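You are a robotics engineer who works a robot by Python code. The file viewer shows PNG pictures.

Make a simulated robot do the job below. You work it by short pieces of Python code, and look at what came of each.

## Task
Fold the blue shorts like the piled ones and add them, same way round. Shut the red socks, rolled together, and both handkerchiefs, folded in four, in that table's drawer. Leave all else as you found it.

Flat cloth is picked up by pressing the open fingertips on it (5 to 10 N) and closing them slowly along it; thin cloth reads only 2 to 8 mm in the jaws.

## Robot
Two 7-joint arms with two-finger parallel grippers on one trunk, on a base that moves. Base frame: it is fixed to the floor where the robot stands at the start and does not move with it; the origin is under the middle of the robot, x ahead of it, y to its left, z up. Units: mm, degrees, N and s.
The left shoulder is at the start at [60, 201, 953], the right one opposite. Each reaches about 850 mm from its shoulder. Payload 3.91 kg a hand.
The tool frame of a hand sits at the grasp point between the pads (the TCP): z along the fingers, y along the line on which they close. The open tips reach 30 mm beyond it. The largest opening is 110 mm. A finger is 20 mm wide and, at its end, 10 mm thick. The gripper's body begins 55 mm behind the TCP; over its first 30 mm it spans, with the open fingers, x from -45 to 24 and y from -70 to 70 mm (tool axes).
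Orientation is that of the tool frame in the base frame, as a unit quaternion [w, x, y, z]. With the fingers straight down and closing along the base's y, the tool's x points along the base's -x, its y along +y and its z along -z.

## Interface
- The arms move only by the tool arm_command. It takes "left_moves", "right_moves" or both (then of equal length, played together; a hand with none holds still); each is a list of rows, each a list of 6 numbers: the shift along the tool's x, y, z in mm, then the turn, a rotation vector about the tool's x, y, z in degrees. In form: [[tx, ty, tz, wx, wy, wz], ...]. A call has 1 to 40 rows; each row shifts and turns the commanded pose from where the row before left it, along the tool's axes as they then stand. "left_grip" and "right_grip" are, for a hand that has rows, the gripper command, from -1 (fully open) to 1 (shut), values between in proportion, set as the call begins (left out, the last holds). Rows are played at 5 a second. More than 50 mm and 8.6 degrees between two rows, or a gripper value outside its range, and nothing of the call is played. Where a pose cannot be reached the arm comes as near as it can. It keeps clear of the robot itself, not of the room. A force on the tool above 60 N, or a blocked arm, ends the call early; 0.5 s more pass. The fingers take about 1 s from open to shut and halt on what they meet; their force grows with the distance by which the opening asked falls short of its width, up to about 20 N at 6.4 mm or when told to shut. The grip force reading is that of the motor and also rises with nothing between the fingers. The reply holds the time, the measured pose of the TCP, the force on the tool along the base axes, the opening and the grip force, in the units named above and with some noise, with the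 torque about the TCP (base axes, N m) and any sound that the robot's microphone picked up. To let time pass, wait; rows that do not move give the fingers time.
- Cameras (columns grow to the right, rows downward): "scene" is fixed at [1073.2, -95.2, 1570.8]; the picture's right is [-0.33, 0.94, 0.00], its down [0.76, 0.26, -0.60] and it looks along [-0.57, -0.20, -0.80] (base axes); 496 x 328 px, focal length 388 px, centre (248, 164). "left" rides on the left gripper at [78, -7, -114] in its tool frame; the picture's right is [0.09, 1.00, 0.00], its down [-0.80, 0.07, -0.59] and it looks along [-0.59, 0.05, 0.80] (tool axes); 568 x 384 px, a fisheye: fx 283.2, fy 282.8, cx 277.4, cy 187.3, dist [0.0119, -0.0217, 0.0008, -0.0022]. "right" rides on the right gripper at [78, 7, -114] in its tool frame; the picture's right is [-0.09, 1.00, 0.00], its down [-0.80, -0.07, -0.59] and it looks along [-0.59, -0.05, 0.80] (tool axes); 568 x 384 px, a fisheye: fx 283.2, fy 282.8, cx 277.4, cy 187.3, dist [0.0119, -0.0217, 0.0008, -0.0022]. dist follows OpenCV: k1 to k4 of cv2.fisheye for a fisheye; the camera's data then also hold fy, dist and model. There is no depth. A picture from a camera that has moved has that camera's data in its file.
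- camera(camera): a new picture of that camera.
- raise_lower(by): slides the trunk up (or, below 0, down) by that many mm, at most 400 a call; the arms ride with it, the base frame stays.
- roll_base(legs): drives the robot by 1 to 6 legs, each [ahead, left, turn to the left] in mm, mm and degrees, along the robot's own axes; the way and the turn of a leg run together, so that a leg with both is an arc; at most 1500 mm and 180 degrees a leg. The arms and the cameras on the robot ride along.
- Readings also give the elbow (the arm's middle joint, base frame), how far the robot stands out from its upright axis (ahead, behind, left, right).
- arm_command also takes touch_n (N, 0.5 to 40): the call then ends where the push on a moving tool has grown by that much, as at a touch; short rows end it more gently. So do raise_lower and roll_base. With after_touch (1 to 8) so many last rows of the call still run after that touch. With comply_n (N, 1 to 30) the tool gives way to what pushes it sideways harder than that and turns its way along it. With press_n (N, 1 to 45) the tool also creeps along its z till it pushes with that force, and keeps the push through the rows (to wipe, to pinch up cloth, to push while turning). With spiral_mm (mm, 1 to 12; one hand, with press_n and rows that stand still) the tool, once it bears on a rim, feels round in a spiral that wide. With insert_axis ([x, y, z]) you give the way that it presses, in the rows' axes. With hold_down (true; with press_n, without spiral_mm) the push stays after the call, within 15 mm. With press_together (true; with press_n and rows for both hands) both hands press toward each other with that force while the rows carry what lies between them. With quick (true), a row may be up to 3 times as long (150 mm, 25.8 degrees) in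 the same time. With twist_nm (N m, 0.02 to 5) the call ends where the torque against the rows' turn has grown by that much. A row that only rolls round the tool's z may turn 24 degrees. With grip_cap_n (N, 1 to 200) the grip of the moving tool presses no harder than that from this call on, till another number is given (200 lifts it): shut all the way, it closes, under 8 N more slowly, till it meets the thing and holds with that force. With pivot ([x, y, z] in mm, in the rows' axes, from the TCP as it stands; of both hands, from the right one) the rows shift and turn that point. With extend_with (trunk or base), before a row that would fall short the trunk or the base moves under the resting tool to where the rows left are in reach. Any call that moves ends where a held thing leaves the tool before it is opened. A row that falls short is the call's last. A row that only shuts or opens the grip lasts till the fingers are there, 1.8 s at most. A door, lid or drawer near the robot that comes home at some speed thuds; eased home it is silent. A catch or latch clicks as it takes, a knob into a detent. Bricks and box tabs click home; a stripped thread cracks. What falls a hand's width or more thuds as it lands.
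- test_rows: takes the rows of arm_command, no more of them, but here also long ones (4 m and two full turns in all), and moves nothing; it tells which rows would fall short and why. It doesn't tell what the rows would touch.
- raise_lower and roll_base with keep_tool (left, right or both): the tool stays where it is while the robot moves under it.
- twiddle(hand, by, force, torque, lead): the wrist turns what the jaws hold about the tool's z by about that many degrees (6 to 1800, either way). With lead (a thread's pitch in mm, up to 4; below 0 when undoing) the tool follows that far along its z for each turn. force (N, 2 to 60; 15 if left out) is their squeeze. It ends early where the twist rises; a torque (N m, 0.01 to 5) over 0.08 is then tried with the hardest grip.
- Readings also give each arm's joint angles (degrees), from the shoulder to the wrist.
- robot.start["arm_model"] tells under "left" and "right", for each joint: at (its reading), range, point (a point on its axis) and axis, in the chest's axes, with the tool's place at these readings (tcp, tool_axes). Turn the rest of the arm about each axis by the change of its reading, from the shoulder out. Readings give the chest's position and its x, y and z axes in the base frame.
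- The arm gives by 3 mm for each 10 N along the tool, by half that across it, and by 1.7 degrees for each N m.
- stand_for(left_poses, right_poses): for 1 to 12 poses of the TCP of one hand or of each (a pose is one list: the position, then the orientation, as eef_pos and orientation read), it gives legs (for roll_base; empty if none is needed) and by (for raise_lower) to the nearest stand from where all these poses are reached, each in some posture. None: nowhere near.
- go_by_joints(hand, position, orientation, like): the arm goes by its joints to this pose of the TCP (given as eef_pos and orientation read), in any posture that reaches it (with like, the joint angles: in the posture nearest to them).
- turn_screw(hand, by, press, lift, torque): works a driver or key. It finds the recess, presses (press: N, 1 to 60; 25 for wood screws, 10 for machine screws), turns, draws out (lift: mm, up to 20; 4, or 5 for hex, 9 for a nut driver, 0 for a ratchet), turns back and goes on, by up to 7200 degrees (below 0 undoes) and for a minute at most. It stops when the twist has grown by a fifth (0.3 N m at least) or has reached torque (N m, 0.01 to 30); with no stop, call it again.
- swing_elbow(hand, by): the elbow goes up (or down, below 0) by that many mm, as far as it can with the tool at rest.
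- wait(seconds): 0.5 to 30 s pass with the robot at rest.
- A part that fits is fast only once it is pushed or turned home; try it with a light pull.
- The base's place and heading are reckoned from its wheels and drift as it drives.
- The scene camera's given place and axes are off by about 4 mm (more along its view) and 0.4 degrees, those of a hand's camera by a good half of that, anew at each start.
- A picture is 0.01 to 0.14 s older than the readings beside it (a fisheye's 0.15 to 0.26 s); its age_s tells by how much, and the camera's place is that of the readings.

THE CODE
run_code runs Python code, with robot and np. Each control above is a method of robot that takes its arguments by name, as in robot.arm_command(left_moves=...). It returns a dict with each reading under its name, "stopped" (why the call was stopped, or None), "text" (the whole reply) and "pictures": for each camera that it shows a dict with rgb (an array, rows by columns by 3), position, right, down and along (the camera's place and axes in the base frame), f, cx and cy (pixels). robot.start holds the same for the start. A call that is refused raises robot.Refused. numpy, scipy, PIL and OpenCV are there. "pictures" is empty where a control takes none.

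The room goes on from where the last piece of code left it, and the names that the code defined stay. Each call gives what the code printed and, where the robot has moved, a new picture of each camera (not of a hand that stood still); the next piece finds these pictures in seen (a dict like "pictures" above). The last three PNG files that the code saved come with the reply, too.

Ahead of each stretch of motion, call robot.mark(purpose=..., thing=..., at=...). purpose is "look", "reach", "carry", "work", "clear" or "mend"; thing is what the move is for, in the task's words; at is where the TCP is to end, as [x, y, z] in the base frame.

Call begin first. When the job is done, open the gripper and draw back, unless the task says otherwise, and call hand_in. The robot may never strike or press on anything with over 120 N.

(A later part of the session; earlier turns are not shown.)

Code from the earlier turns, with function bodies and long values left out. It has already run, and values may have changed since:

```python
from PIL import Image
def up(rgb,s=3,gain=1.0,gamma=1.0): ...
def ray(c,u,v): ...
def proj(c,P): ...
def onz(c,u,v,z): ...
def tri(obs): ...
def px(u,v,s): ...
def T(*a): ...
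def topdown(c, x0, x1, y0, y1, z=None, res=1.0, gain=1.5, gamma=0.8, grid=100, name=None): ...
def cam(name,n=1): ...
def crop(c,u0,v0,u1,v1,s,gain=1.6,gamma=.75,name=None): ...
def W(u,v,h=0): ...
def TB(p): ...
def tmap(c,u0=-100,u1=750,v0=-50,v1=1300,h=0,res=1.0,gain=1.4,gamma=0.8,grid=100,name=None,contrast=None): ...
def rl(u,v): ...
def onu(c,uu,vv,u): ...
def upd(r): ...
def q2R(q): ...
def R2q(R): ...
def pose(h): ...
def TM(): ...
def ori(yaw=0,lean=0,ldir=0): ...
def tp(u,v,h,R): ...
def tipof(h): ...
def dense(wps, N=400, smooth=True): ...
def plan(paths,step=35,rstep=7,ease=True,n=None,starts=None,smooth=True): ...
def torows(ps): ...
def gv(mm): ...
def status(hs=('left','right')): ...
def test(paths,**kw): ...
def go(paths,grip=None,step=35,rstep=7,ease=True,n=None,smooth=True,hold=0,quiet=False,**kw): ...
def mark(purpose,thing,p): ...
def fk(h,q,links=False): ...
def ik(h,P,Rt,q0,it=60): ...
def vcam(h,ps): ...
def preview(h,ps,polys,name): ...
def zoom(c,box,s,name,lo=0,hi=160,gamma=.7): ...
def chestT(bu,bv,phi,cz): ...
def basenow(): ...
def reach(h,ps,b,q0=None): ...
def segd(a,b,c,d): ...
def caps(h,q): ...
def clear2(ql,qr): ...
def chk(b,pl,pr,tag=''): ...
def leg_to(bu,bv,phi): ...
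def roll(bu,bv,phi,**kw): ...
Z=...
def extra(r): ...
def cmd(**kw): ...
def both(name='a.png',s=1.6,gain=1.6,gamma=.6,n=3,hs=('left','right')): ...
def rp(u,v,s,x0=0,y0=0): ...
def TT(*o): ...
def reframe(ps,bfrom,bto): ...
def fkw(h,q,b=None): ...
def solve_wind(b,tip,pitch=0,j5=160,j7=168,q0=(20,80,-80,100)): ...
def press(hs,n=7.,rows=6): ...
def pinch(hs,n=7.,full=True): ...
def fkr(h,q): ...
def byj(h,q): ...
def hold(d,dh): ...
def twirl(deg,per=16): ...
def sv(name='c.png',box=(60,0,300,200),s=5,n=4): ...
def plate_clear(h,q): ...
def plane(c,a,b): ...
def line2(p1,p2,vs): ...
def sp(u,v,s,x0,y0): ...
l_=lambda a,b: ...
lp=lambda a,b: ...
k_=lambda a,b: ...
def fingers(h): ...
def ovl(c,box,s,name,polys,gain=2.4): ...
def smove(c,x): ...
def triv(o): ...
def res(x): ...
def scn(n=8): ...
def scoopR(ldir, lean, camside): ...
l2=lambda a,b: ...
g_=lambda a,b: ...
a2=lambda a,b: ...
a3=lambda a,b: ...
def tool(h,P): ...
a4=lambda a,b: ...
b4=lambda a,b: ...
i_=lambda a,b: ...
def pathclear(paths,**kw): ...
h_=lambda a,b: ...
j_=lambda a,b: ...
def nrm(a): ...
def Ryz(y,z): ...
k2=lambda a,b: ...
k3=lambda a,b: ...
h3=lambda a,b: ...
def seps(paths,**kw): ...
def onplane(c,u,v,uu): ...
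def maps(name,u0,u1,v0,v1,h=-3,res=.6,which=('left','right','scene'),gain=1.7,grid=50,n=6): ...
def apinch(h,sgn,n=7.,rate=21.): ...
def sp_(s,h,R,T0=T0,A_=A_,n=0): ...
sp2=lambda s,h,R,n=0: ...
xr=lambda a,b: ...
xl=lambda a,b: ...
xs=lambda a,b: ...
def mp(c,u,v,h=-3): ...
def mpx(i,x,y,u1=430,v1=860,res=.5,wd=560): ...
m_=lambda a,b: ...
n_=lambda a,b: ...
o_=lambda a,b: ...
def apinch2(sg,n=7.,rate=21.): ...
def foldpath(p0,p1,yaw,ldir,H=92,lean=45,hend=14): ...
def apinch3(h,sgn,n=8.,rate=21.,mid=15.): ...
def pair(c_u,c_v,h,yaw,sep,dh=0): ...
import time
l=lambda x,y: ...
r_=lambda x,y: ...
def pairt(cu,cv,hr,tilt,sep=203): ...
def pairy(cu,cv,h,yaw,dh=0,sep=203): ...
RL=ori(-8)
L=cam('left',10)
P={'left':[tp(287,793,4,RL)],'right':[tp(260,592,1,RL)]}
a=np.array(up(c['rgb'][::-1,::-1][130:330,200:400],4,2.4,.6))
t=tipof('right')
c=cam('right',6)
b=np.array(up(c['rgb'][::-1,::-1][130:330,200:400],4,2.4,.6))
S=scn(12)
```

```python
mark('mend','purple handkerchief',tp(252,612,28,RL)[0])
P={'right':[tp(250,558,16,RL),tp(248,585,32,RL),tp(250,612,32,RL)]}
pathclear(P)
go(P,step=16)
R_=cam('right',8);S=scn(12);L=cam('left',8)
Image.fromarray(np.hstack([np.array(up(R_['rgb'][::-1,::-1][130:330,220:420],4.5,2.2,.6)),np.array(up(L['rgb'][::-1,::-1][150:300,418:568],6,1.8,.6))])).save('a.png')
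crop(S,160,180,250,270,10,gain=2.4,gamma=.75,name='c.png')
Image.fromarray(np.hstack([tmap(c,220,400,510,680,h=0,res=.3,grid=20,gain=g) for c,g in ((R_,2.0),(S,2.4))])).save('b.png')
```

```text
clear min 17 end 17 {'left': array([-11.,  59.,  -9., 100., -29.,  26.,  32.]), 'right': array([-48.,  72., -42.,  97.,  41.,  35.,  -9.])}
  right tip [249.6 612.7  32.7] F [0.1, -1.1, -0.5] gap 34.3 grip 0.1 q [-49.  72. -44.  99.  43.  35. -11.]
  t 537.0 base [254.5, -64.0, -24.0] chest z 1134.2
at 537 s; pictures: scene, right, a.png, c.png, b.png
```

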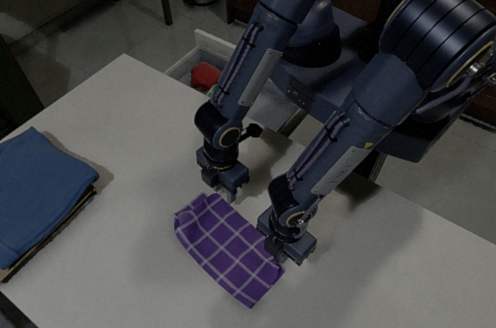

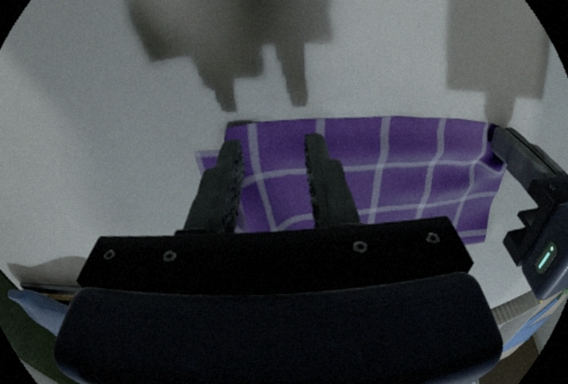

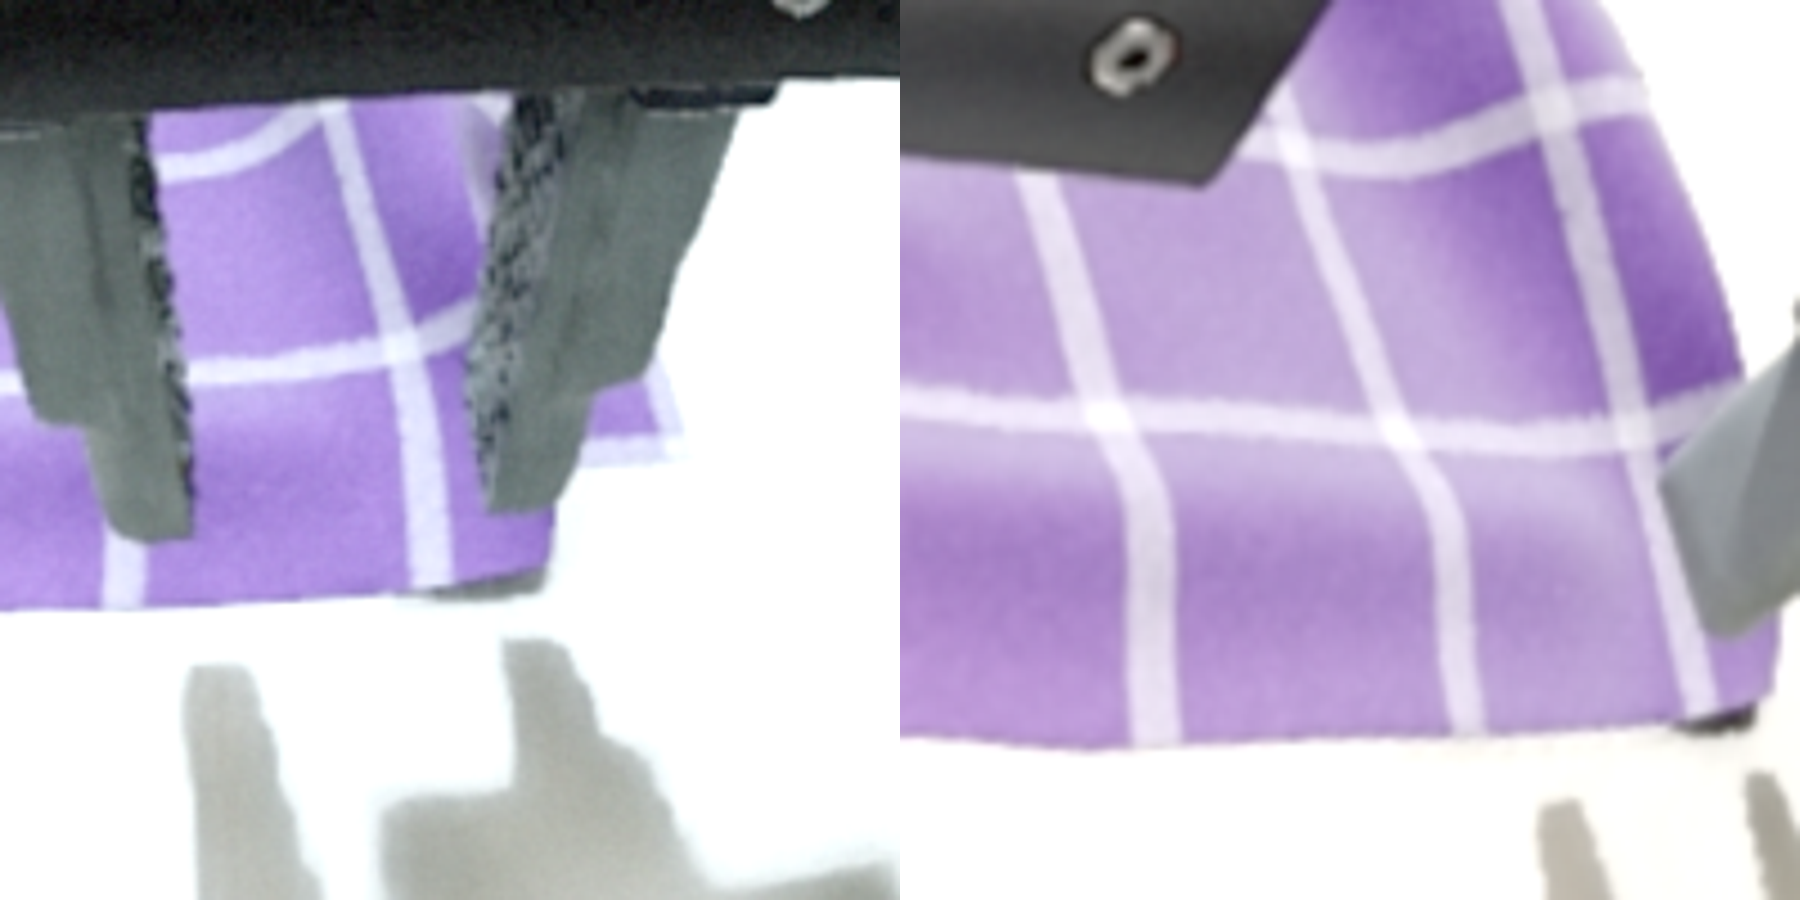

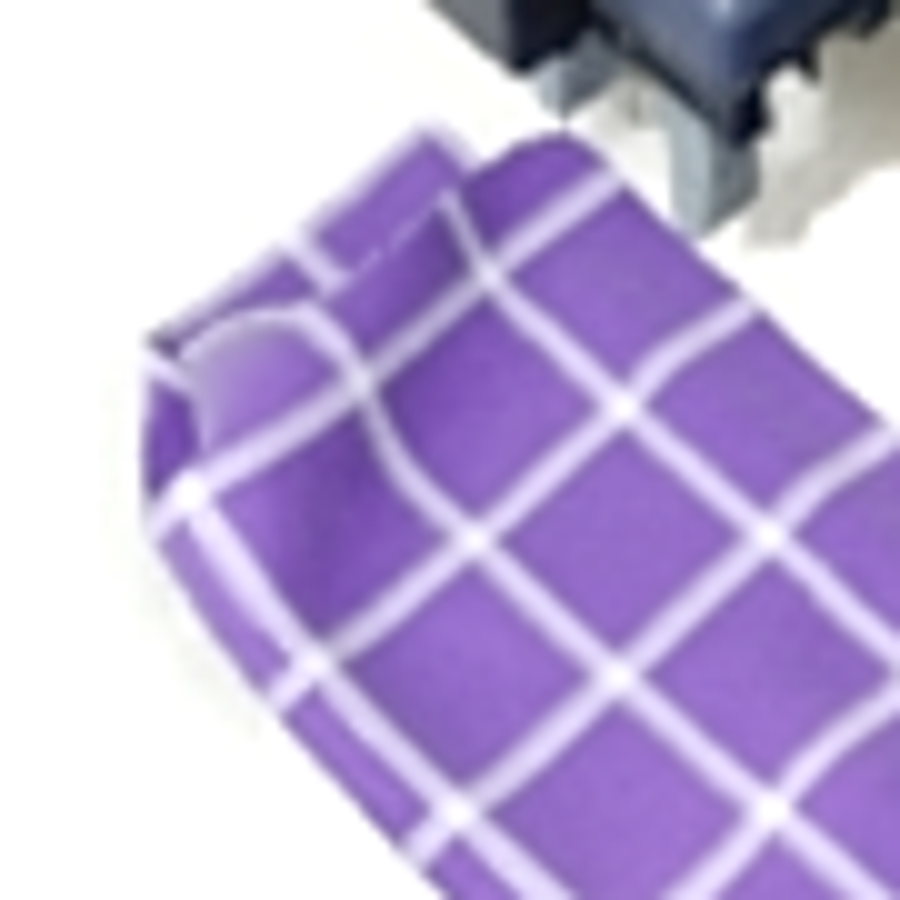

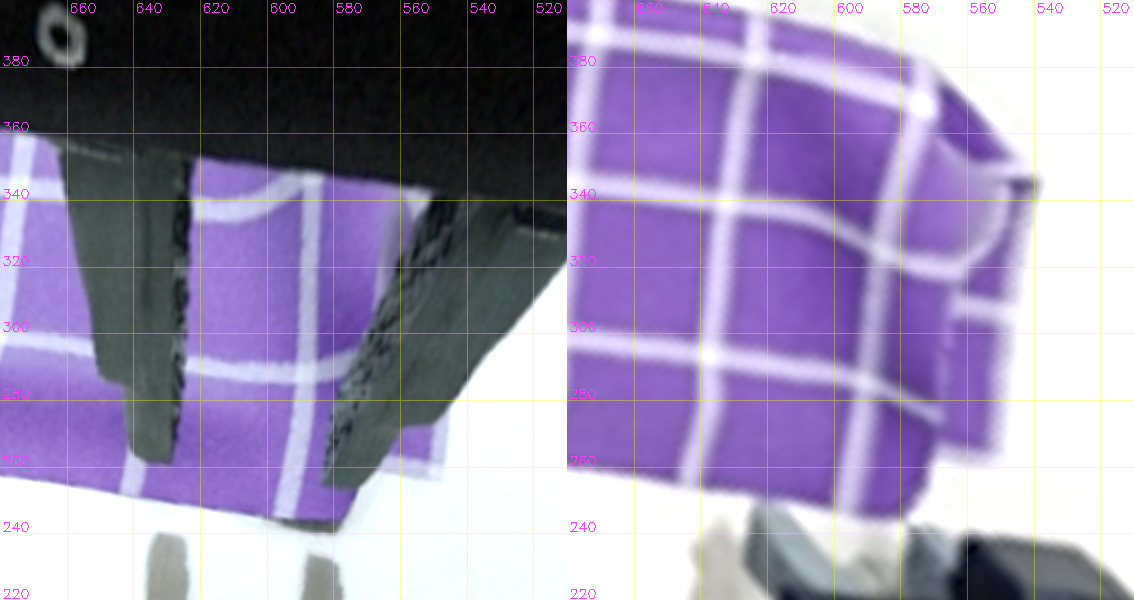

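```python
for F_,RFp in [((450,800,105),ori(-8,0)),((470,830,90),ori(-8,10,0)),((470,860,90),ori(10,10,0)),((440,870,110),ori(20,10,-45))]:
  for lean,ld in [(0,0),(18,-8)]:
    RH=ori(-8,lean,ld)
    f=np.array(F_,float);a=np.array([287,793,4.])
    Pl=[tp(*(a+(f-a)*.25+[0,0,35]),RL),tp(*(a+(f-a)*.65+[0,0,35]),RFp),tp(*f,RFp),tp(*f,RFp),tp(*f,RFp)]
    Pr=[tp(248,612,36,RL),tp(246,625,50,RL),tp(255,700,65,ori(-8,lean*.6,ld)),tp(295,795,40,RH),tp(302,803,-2,RH)]
    P={'left':Pl,'right':Pr}
    print(F_,lean);r=test(P);pathclear(P)
```

```text
(450, 800, 105) 0
every row is in reach
clear min -2 end -2 {'left': array([ -4.,  63.,  -2.,  59., -21.,  61.,  14.]), 'right': array([-54.,  90., -36.,  62.,  30.,  50.,  24.])}
(450, 800, 105) 18
every row is in reach
clear min 14 end 16 {'left': array([ -4.,  63.,  -2.,  59., -21.,  61.,  14.]), 'right': array([-66.,  90., -40.,  77.,  35.,  27.,  26.])}
(470, 830, 90) 0
every row is in reach
clear min 3 end 3 {'left': array([ -1.,  60.,  -3.,  67., -26.,  45.,  16.]), 'right': array([-54.,  90., -36.,  62.,  30.,  50.,  24.])}
(470, 830, 90) 18
every row is in reach
clear min 20 end 26 {'left': array([ -1.,  60.,  -3.,  67., -26.,  45.,  16.]), 'right': array([-66.,  90., -40.,  77.,  35.,  27.,  26.])}
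(470, 860, 90) 0
every row is in reach
clear min 7 end 7 {'left': array([ -1.,  59.,  -7.,  68., -22.,  44.,  28.]), 'right': array([-53.,  90., -36.,  62.,  30.,  50.,  24.])}
(470, 860, 90) 18
every row is in reach
clear min 20 end 30 {'left': array([ -1.,  59.,  -7.,  68., -22.,  44.,  28.]), 'right': array([-66.,  90., -40.,  77.,  35.,  27.,  26.])}
(440, 870, 110) 0
every row is in reach
clear min 1 end 1 {'left': array([  4.,  52.,  -4.,  75., -14.,  45.,  30.]), 'right': array([-53.,  90., -36.,  62.,  30.,  50.,  24.])}
(440, 870, 110) 18
every row is in reach
clear min 20 end 45 {'left': array([  4.,  52.,  -4.,  75., -14.,  45.,  30.]), 'right': array([-66.,  90., -40.,  77.,  35.,  27.,  26.])}
at 537 s; pictures: scene
```

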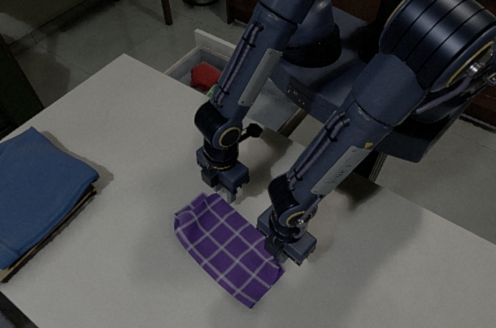

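```python
RFp=ori(14,10,-25);RH=ori(-8,14,-8)
Pl=[tp(322,803,60,RL),tp(395,828,105,ori(4,5,-15)),tp(450,858,100,RFp),tp(450,858,100,RFp)]
Pr=[tp(247,612,38,RL),tp(244,622,55,RL),tp(250,690,68,ori(-8,8,-8)),tp(290,790,48,RH)]
P={'left':Pl,'right':Pr}
r=test({'left':Pl+[Pl[-1]],'right':Pr+[tp(304,803,0,RH)]});c=pathclear({'left':Pl+[Pl[-1]],'right':Pr+[tp(304,803,0,RH)]})
if 'every row' in r['text'] and c>12:
    mark('mend','purple handkerchief',tp(304,803,0,RH)[0])
    go(P,step=26,grip={'right':37})
    both('a.png',gain=2.0)
    cs=maps('b.png',220,520,520,900,res=.65,grid=50,h=-2,gain=2.0)
```

```text
every row is in reach
clear min 20 end 37 {'left': array([  1.,  55.,  -5.,  74., -18.,  42.,  29.]), 'right': array([-63.,  90., -40.,  74.,  34.,  33.,  25.])}
  left tip [449.8 858.8 100.1] F [-0.4, 0.3, -0.5] gap 2.1 grip 19.9 q [  0.  54.  -6.  75. -18.  42.  29.]
  right tip [290.2 789.6  47.5] F [0.1, -1.0, 0.0] gap 37.2 grip 0.0 q [-70.  85. -48.  82.  46.  37.  16.]
  t 540.5 base [254.4, -64.0, -24.0] chest z 1134.7
at 540 s; pictures: scene, right, left, a.png, b.png
```

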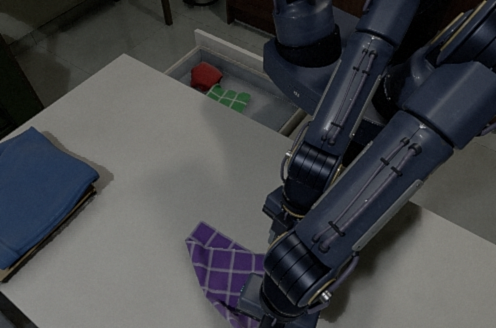

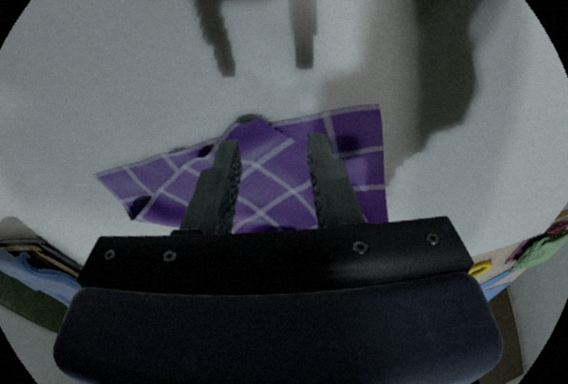

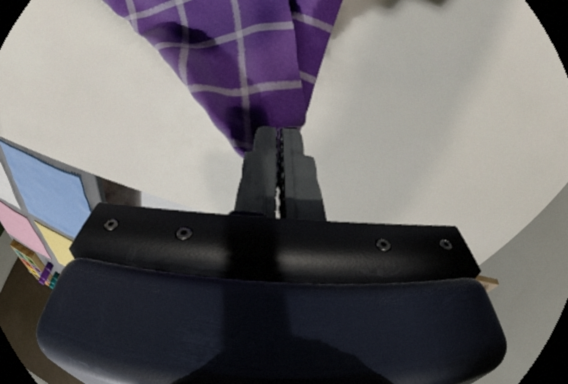

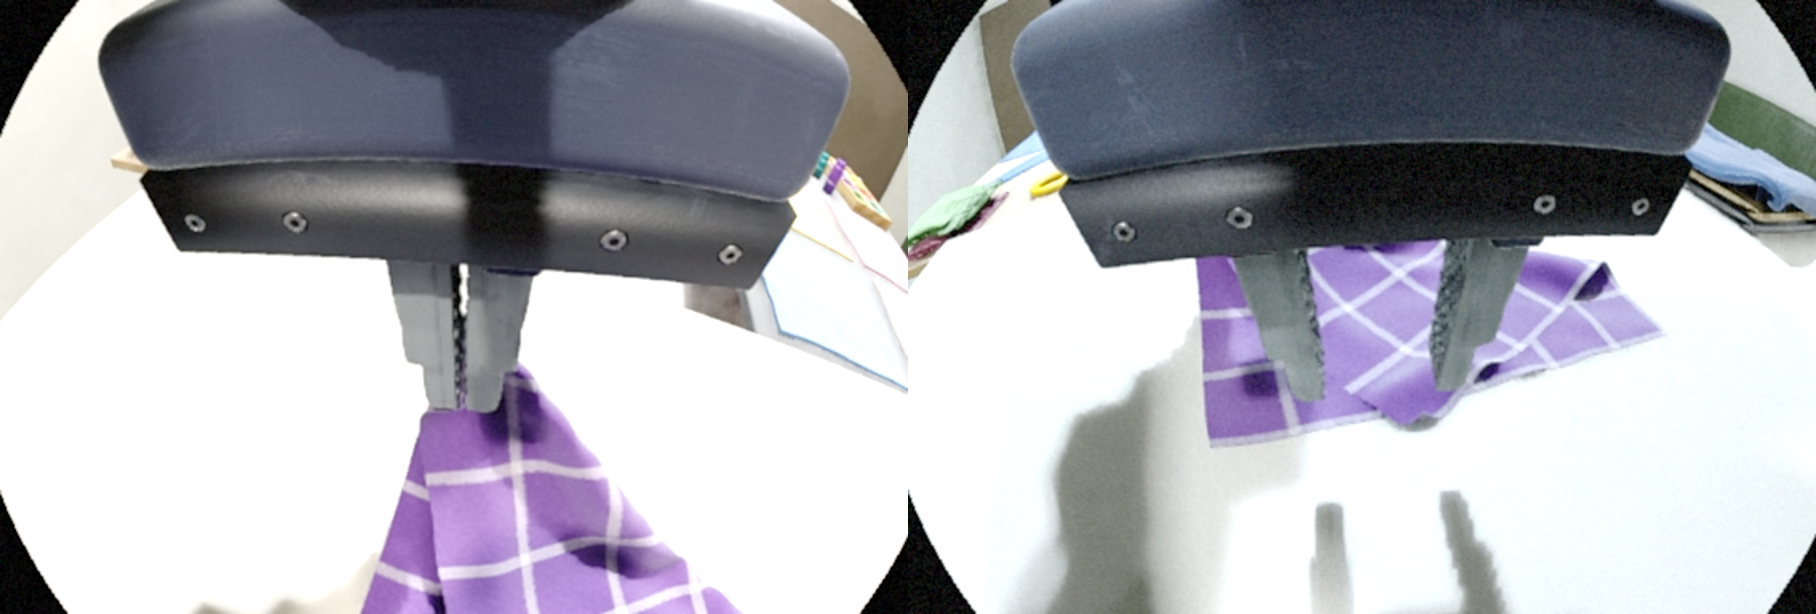

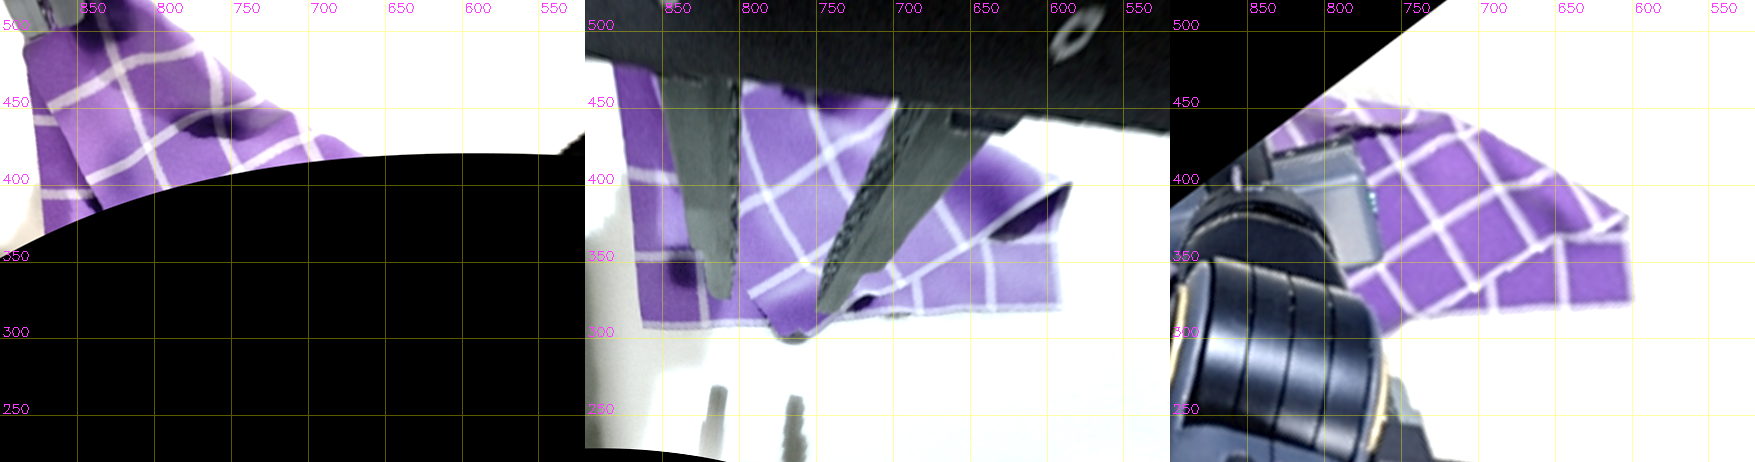

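```python
R_=cam('right',12);S=scn(12)
Image.fromarray(np.array(up(R_['rgb'][::-1,::-1][145:300,170:490],5,1.9,.6))).save('a.png')
Image.fromarray(tmap(R_,280,380,700,880,h=-1,res=.15,grid=20,gain=1.8)).save('b.png')
crop(S,175,210,285,328,9,gain=2.4,gamma=.75,name='c.png')
```

```text
at 540 s; pictures: a.png, b.png, c.png
```

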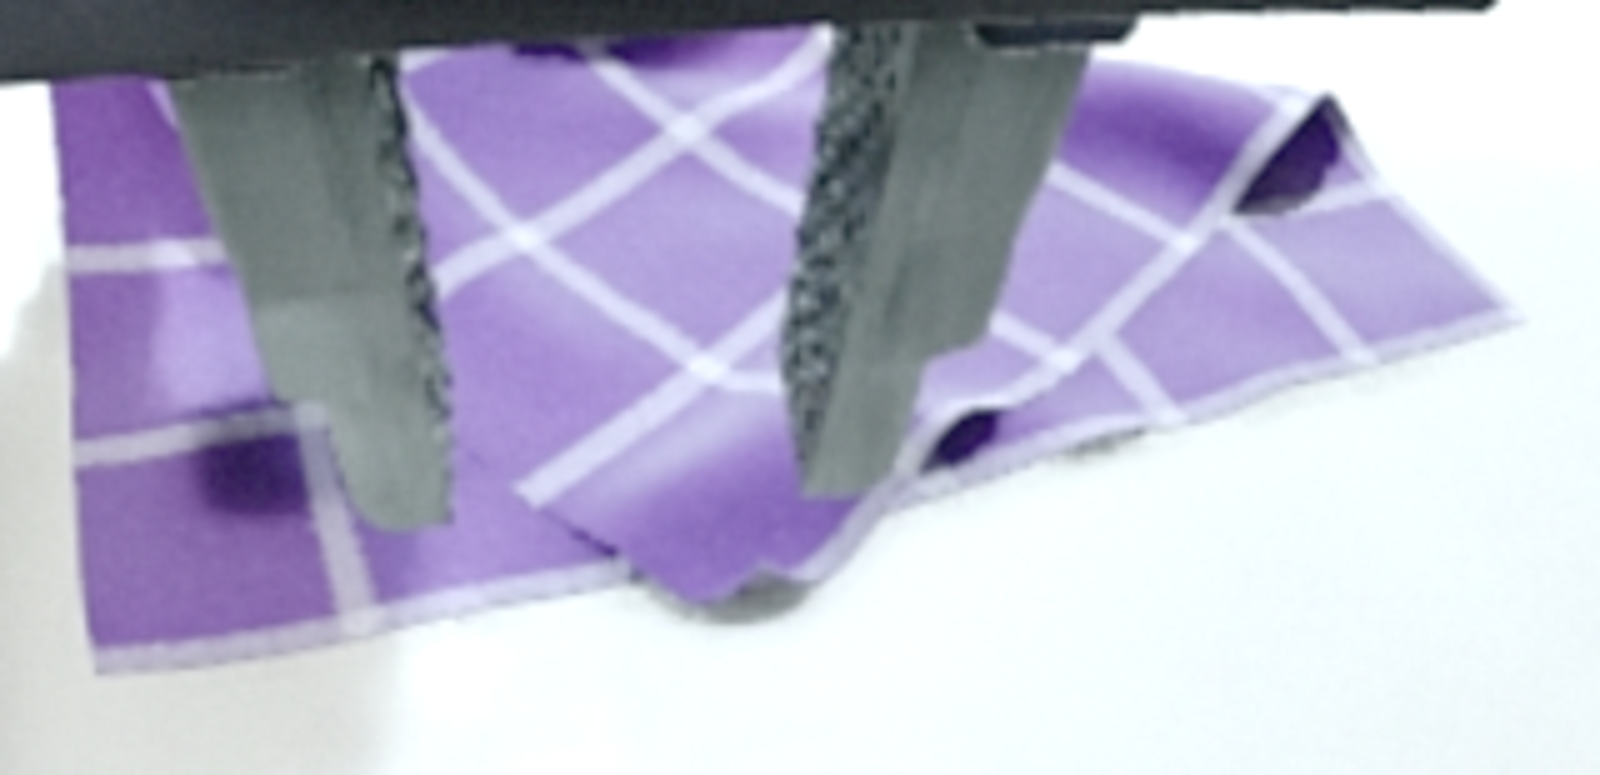

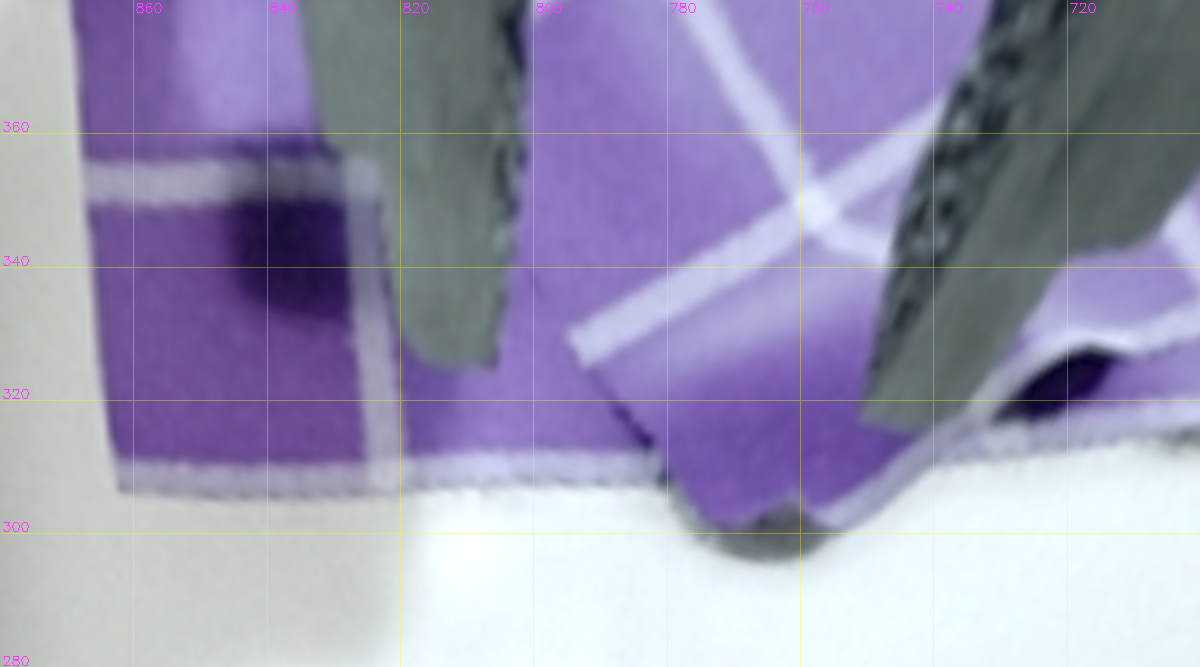

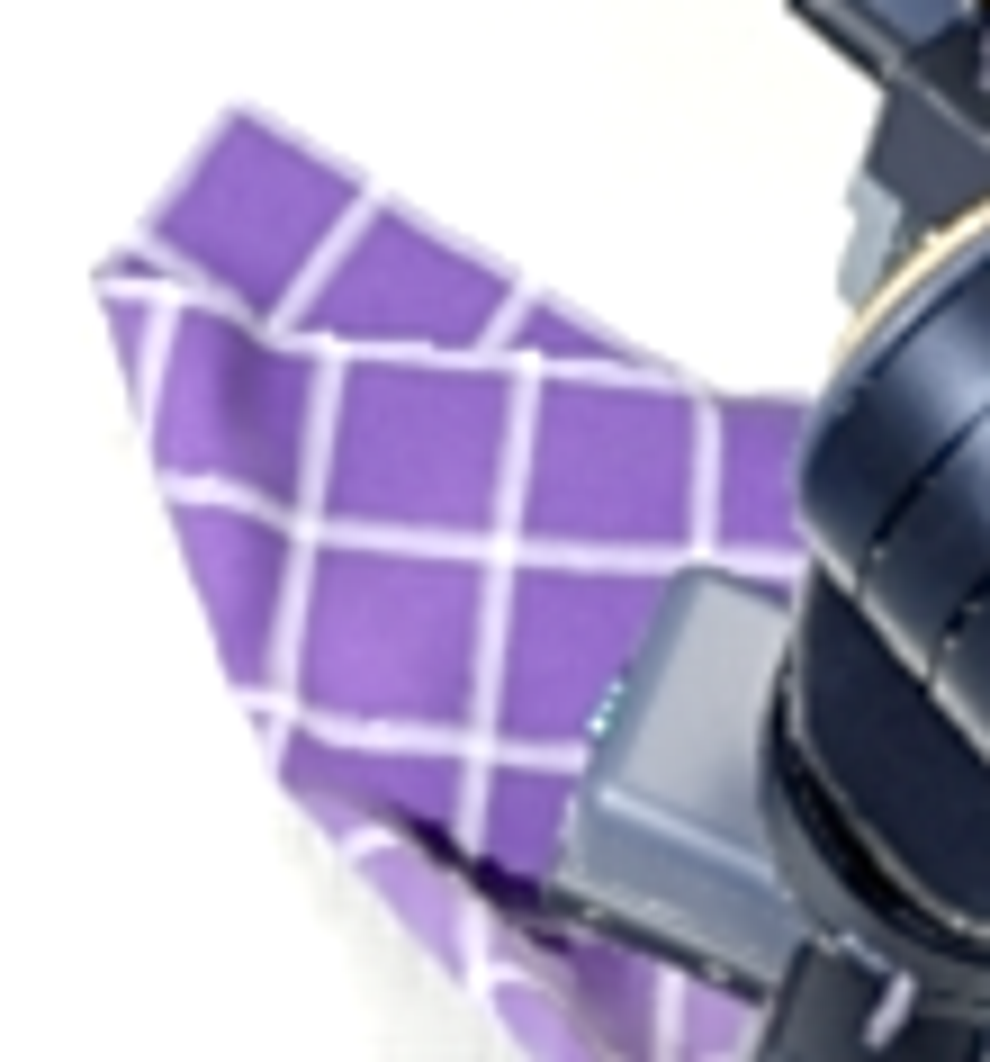

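```python
for lean in (4,8,12,16):
    RH=ori(2,lean,2)
    P={'right':[tp(310,842,28,RH),tp(315,851,-2,RH),tp(315,834,-2,RH)]}
    print(lean,end=' ');r=test(P);pathclear(P)
```

```text
4 right hand would fall short: row 3, 4 (row 3: the arm would meet the other arm; short by 14.0 mm and 3.0 degrees; the last pose is in reach with the trunk moved by -100.0 mm; with extend_with the robot looks for a place from which the rows are in reach)
clear min -24 end -23 {'left': array([  0.,  54.,  -6.,  75., -18.,  42.,  29.]), 'right': array([-54.,  92., -34.,  57.,  26.,  48.,  21.])}
8 every row is in reach
clear min -8 end -7 {'left': array([  0.,  54.,  -6.,  75., -18.,  42.,  29.]), 'right': array([-57.,  91., -35.,  61.,  27.,  42.,  20.])}
12 every row is in reach
clear min 8 end 9 {'left': array([  0.,  54.,  -6.,  75., -18.,  42.,  29.]), 'right': array([-60.,  91., -36.,  65.,  29.,  37.,  20.])}
16 every row is in reach
clear min 24 end 25 {'left': array([  0.,  54.,  -6.,  75., -18.,  42.,  29.]), 'right': array([-62.,  91., -37.,  69.,  30.,  31.,  21.])}
at 540 s; pictures: scene
```

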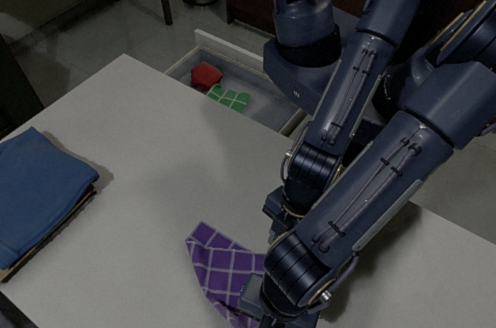

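```python
RH=ori(2,15,4)
P={'right':[tp(310,842,28,RH),tp(317.5,851,4,RH)]}
r=test(P)
if 'every row' in r['text']:
    mark('reach','purple handkerchief',tp(319,851,0,RH)[0])
    go(P,step=18)
    press(['right'],n=6,rows=4)
    c=cam('right',4);a=np.array(up(c['rgb'][::-1,::-1][130:330,200:400],4,2.2,.6))
    Image.fromarray(a).save('a.png')
```

```text
every row is in reach
  right tip [317.4 852.4   4.7] F [0.5, -1.2, 0.1] gap 37.2 grip 0.1 q [-67.  94. -46.  67.  45.  37.  14.]
  t 542.0 base [254.5, -64.0, -24.0] chest z 1134.1
  right tip [318.6 851.9  -0. ] F [-0.5, -0.9, 6.2] gap 37.2 grip 0.1 q [-66.  95. -46.  66.  45.  37.  14.]
  t 543.0 base [254.4, -64.0, -24.0] chest z 1134.3
at 543 s; pictures: scene, right, a.png
```

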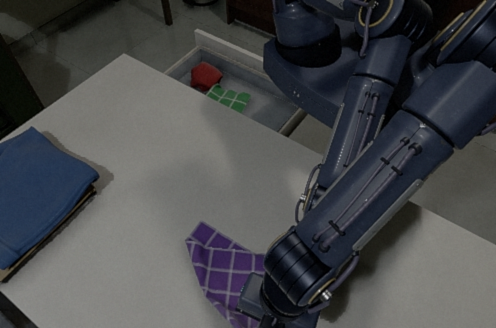

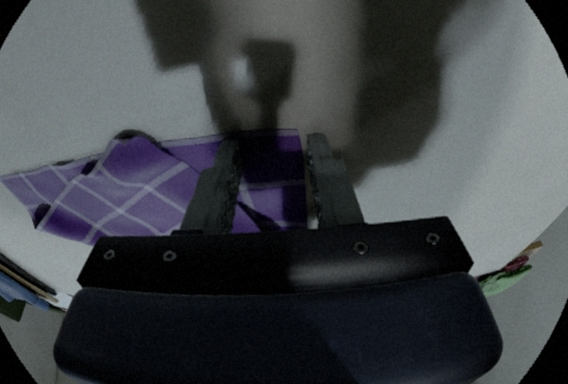

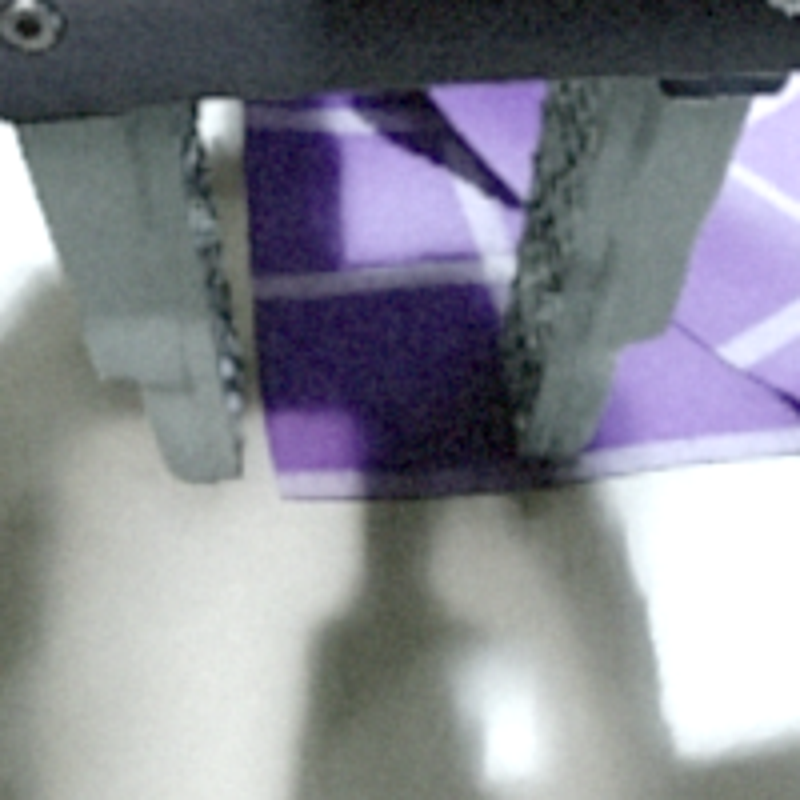

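```python
mark('work','purple handkerchief',tp(319,835,0,RH)[0])
apinch2({'right':-1},n=8)
c=cam('right',4);a=np.array(up(c['rgb'][::-1,::-1][130:330,200:400],4,2.6,.6))
Image.fromarray(a).save('a.png')
```

```text
right tip [ 3.207e+02  8.365e+02 -2.000e-01] F [1.1, 1.1, 7.8] gap 2.1 grip 16.3 q [-65.  93. -45.  69.  45.  35.  11.]
  t 545.7 base [254.5, -64.0, -24.0] chest z 1134.1
at 546 s; pictures: scene, right, a.png
```

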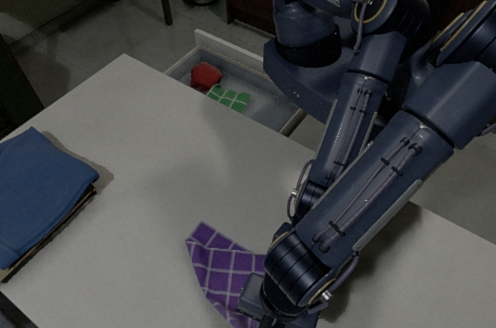

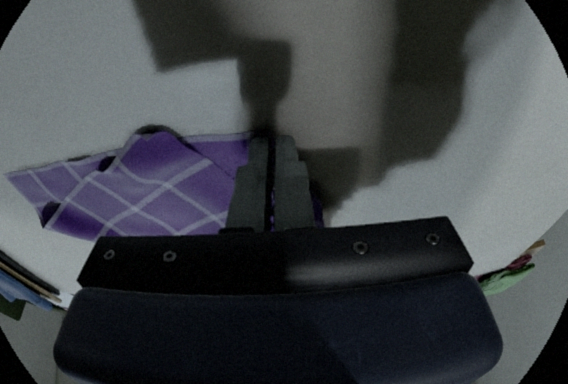

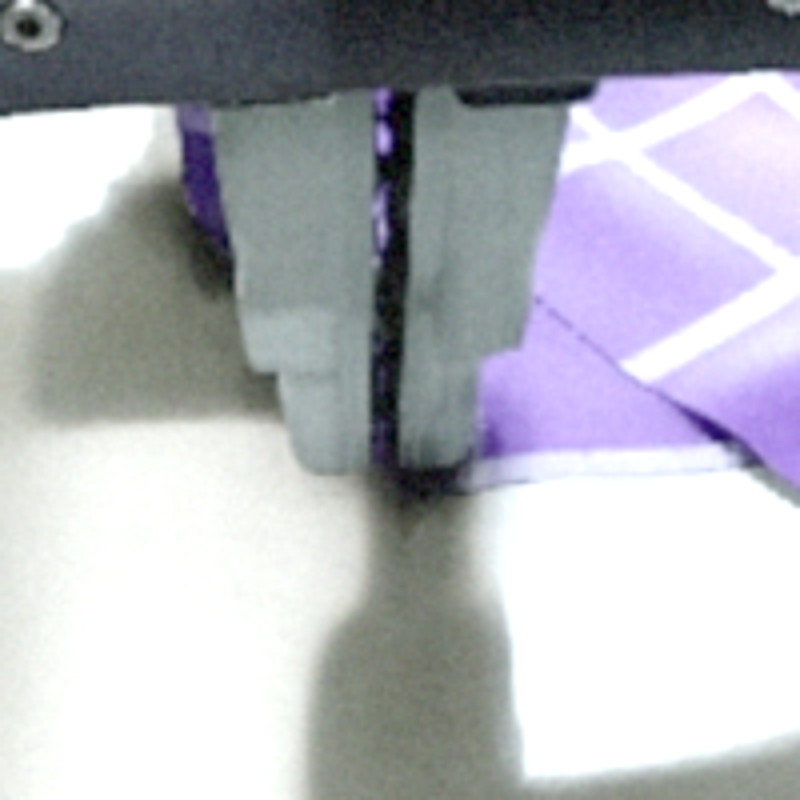

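```python
Pr=[tp(305,800,55,ori(10,12,4)),tp(275,720,150,ori(35,5,4)),tp(225,642,240,ori(60)),tp(185,602,282,ori(76))]
Pl=[tp(435,860,140,ori(42,7,-20)),tp(385,858,205,ori(98,3,-20)),tp(318,850,262,ori(152)),tp(244,837,282,ori(193))]
P={'left':Pl,'right':Pr}
r=test(P,rstep=8.0);pathclear(P,rstep=8.0);seps(P)
```

```text
every row is in reach
clear min 8 end 22 {'left': array([ -63.,   80., -112.,  105.,   60.,   94.,  152.]), 'right': array([-55.,  27., -33., 104.,  -4.,  61., -57.])}
sep [165, 165, 165, 165, 166, 167, 168, 170, 171, 173, 176, 179, 182, 187, 192, 198, 204, 211, 217, 222, 227, 231, 235, 237, 239, 241, 242, 242]
at 546 s; pictures: scene
```

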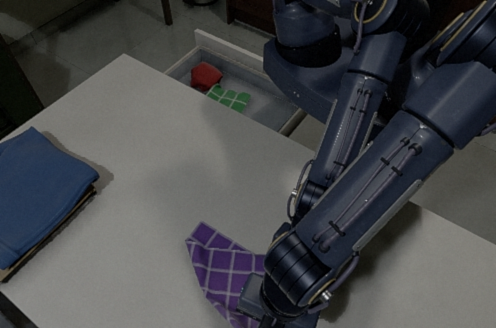

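```python
def pairb(cu,cv,h,beta,yl,sep=242,lean=0,dh=0):
    d=np.array([np.cos(np.radians(beta)),np.sin(np.radians(beta))])*sep/2
    return tp(cu+d[0],cv+d[1],h+dh,ori(yl,lean,beta-90)),tp(cu-d[0],cv-d[1],h,ori(beta,lean,beta-90))
def along(c,beta,s): return (c[0]+s*np.cos(np.radians(beta-90)),c[1]+s*np.sin(np.radians(beta-90)))
for beta,yl,c0 in [(66,160,(215,745)),(72,170,(205,740)),(60,150,(215,760))]:
    e=pairb(*c0,282,beta,yl)
    Pr=[tp(305,800,55,ori(10,12,4)),tp(272,725,150,ori(33,5,4)),tp(215,665,240,ori(54)),e[1]]
    Pl=[tp(435,860,140,ori(38,7,-20)),tp(385,862,205,ori(86,3,-20)),tp(320,860,262,ori(yl-32)),e[0]]
    ws=[pairb(*along(c0,beta,s),h,beta,yl,lean=l) for s,h,l in [(0,225,0),(90,180,0),(195,115,0),(130,85,20),(85,14,42)]]
    P={'left':Pl,'right':Pr};print('beta',beta);r=test(P,rstep=8.0);pathclear(P,rstep=8.0);seps(P)
    P2={'left':Pl+[w[0] for w in ws],'right':Pr+[w[1] for w in ws]}
    pl=plan(P2,step=70,rstep=16);r=robot.test_rows(**{h+'_moves':torows(p) for h,p in pl.items()});print(r['text']);pathclear(P2)
```

```text
beta 66
every row is in reach
clear min 22 end 29 {'left': array([-63.,  59., -95., 101.,  43.,  76., 131.]), 'right': array([-63.,  28., -36., 106.,  -2.,  61., -44.])}
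sep [165, 165, 165, 166, 166, 168, 169, 171, 174, 177, 181, 185, 190, 196, 202, 208, 214, 220, 225, 230, 234, 238, 241, 242]
every row is in reach
clear min -72 end -66 {'left': array([-34.,  84., -55., 117., 149.,  57.,  49.]), 'right': array([-72.,  91., -43., 117.,  23., -17., -35.])}
beta 72
every row is in reach
clear min 14 end 14 {'left': array([ -66.,   66., -102.,  105.,   49.,   81.,  135.]), 'right': array([-61.,  27., -35., 106.,  -3.,  61., -50.])}
sep [165, 165, 165, 166, 167, 168, 170, 172, 175, 178, 182, 186, 190, 195, 200, 205, 210, 215, 220, 225, 229, 233, 237, 240, 242]
every row is in reach
clear min -93 end -89 {'left': array([-41.,  92., -60., 121., 155.,  60.,  64.]), 'right': array([-67.,  88., -40., 119.,  21., -25., -43.])}
beta 60
every row is in reach
clear min 22 end 56 {'left': array([-60.,  50., -86.,  99.,  33.,  70., 128.]), 'right': array([-67.,  29., -37., 106.,   0.,  61., -35.])}
sep [165, 165, 165, 166, 167, 168, 170, 172, 174, 177, 181, 186, 193, 202, 212, 220, 224, 228, 232, 236, 240, 242]
every row is in reach
clear min -42 end -40 {'left': array([-26.,  76., -49., 114., 143.,  54.,  33.]), 'right': array([-80.,  95., -44., 116.,  22.,  -7., -22.])}
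at 546 s; pictures: scene
```

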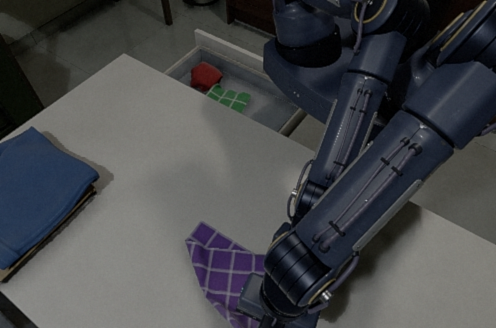

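```python
beta,yl,c0=62,152,(232,752)
e=pairb(*c0,282,beta,yl,sep=238)
Pr=[tp(305,800,55,ori(10,12,4)),tp(272,730,150,ori(31,5,4)),tp(215,675,240,ori(52)),e[1]]
Pl=[tp(435,860,140,ori(38,7,-20)),tp(385,862,205,ori(84,3,-20)),tp(325,862,262,ori(yl-30)),e[0]]
P={'left':Pl,'right':Pr};r=test(P,rstep=7.5);c=pathclear(P,rstep=7.5);seps(P)
if 'every row' in r['text'] and c>12:
    mark('work','purple handkerchief',e[0][0])
    go(P,rstep=7.5,grip={'left':0,'right':0},grip_cap_n=200)
    time.sleep(2.5)
    both('a.png',gain=2)
    sv('c.png',box=(150,70,400,320),s=4)
```

```text
every row is in reach
clear min 22 end 46 {'left': array([-59.,  54., -87.,  96.,  37.,  73., 129.]), 'right': array([-63.,  31., -36., 103.,   0.,  61., -40.])}
sep [165, 165, 165, 166, 167, 168, 169, 171, 173, 176, 180, 185, 191, 197, 205, 212, 218, 224, 229, 233, 237, 238]
  left tip [285.9 852.6 282.4] F [-6.2, -6.7, -0.7] gap 2.1 grip 20.2 q [-42.  28. -45.  96.  -0.  64. 161.]
  right tip [178.6 648.4 280.8] F [5.9, 5.8, -0.3] gap 2.1 grip 19.9 q [-72.  35. -49. 104.  10.  62. -48.]
  t 550.1 base [254.5, -64.0, -24.0] chest z 1134.4
  off by left [-2.7 -3.6  0.4]
  off by right [ 2.9  0.4 -1.2]
at 552 s; pictures: scene, right, left, a.png, c.png
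```

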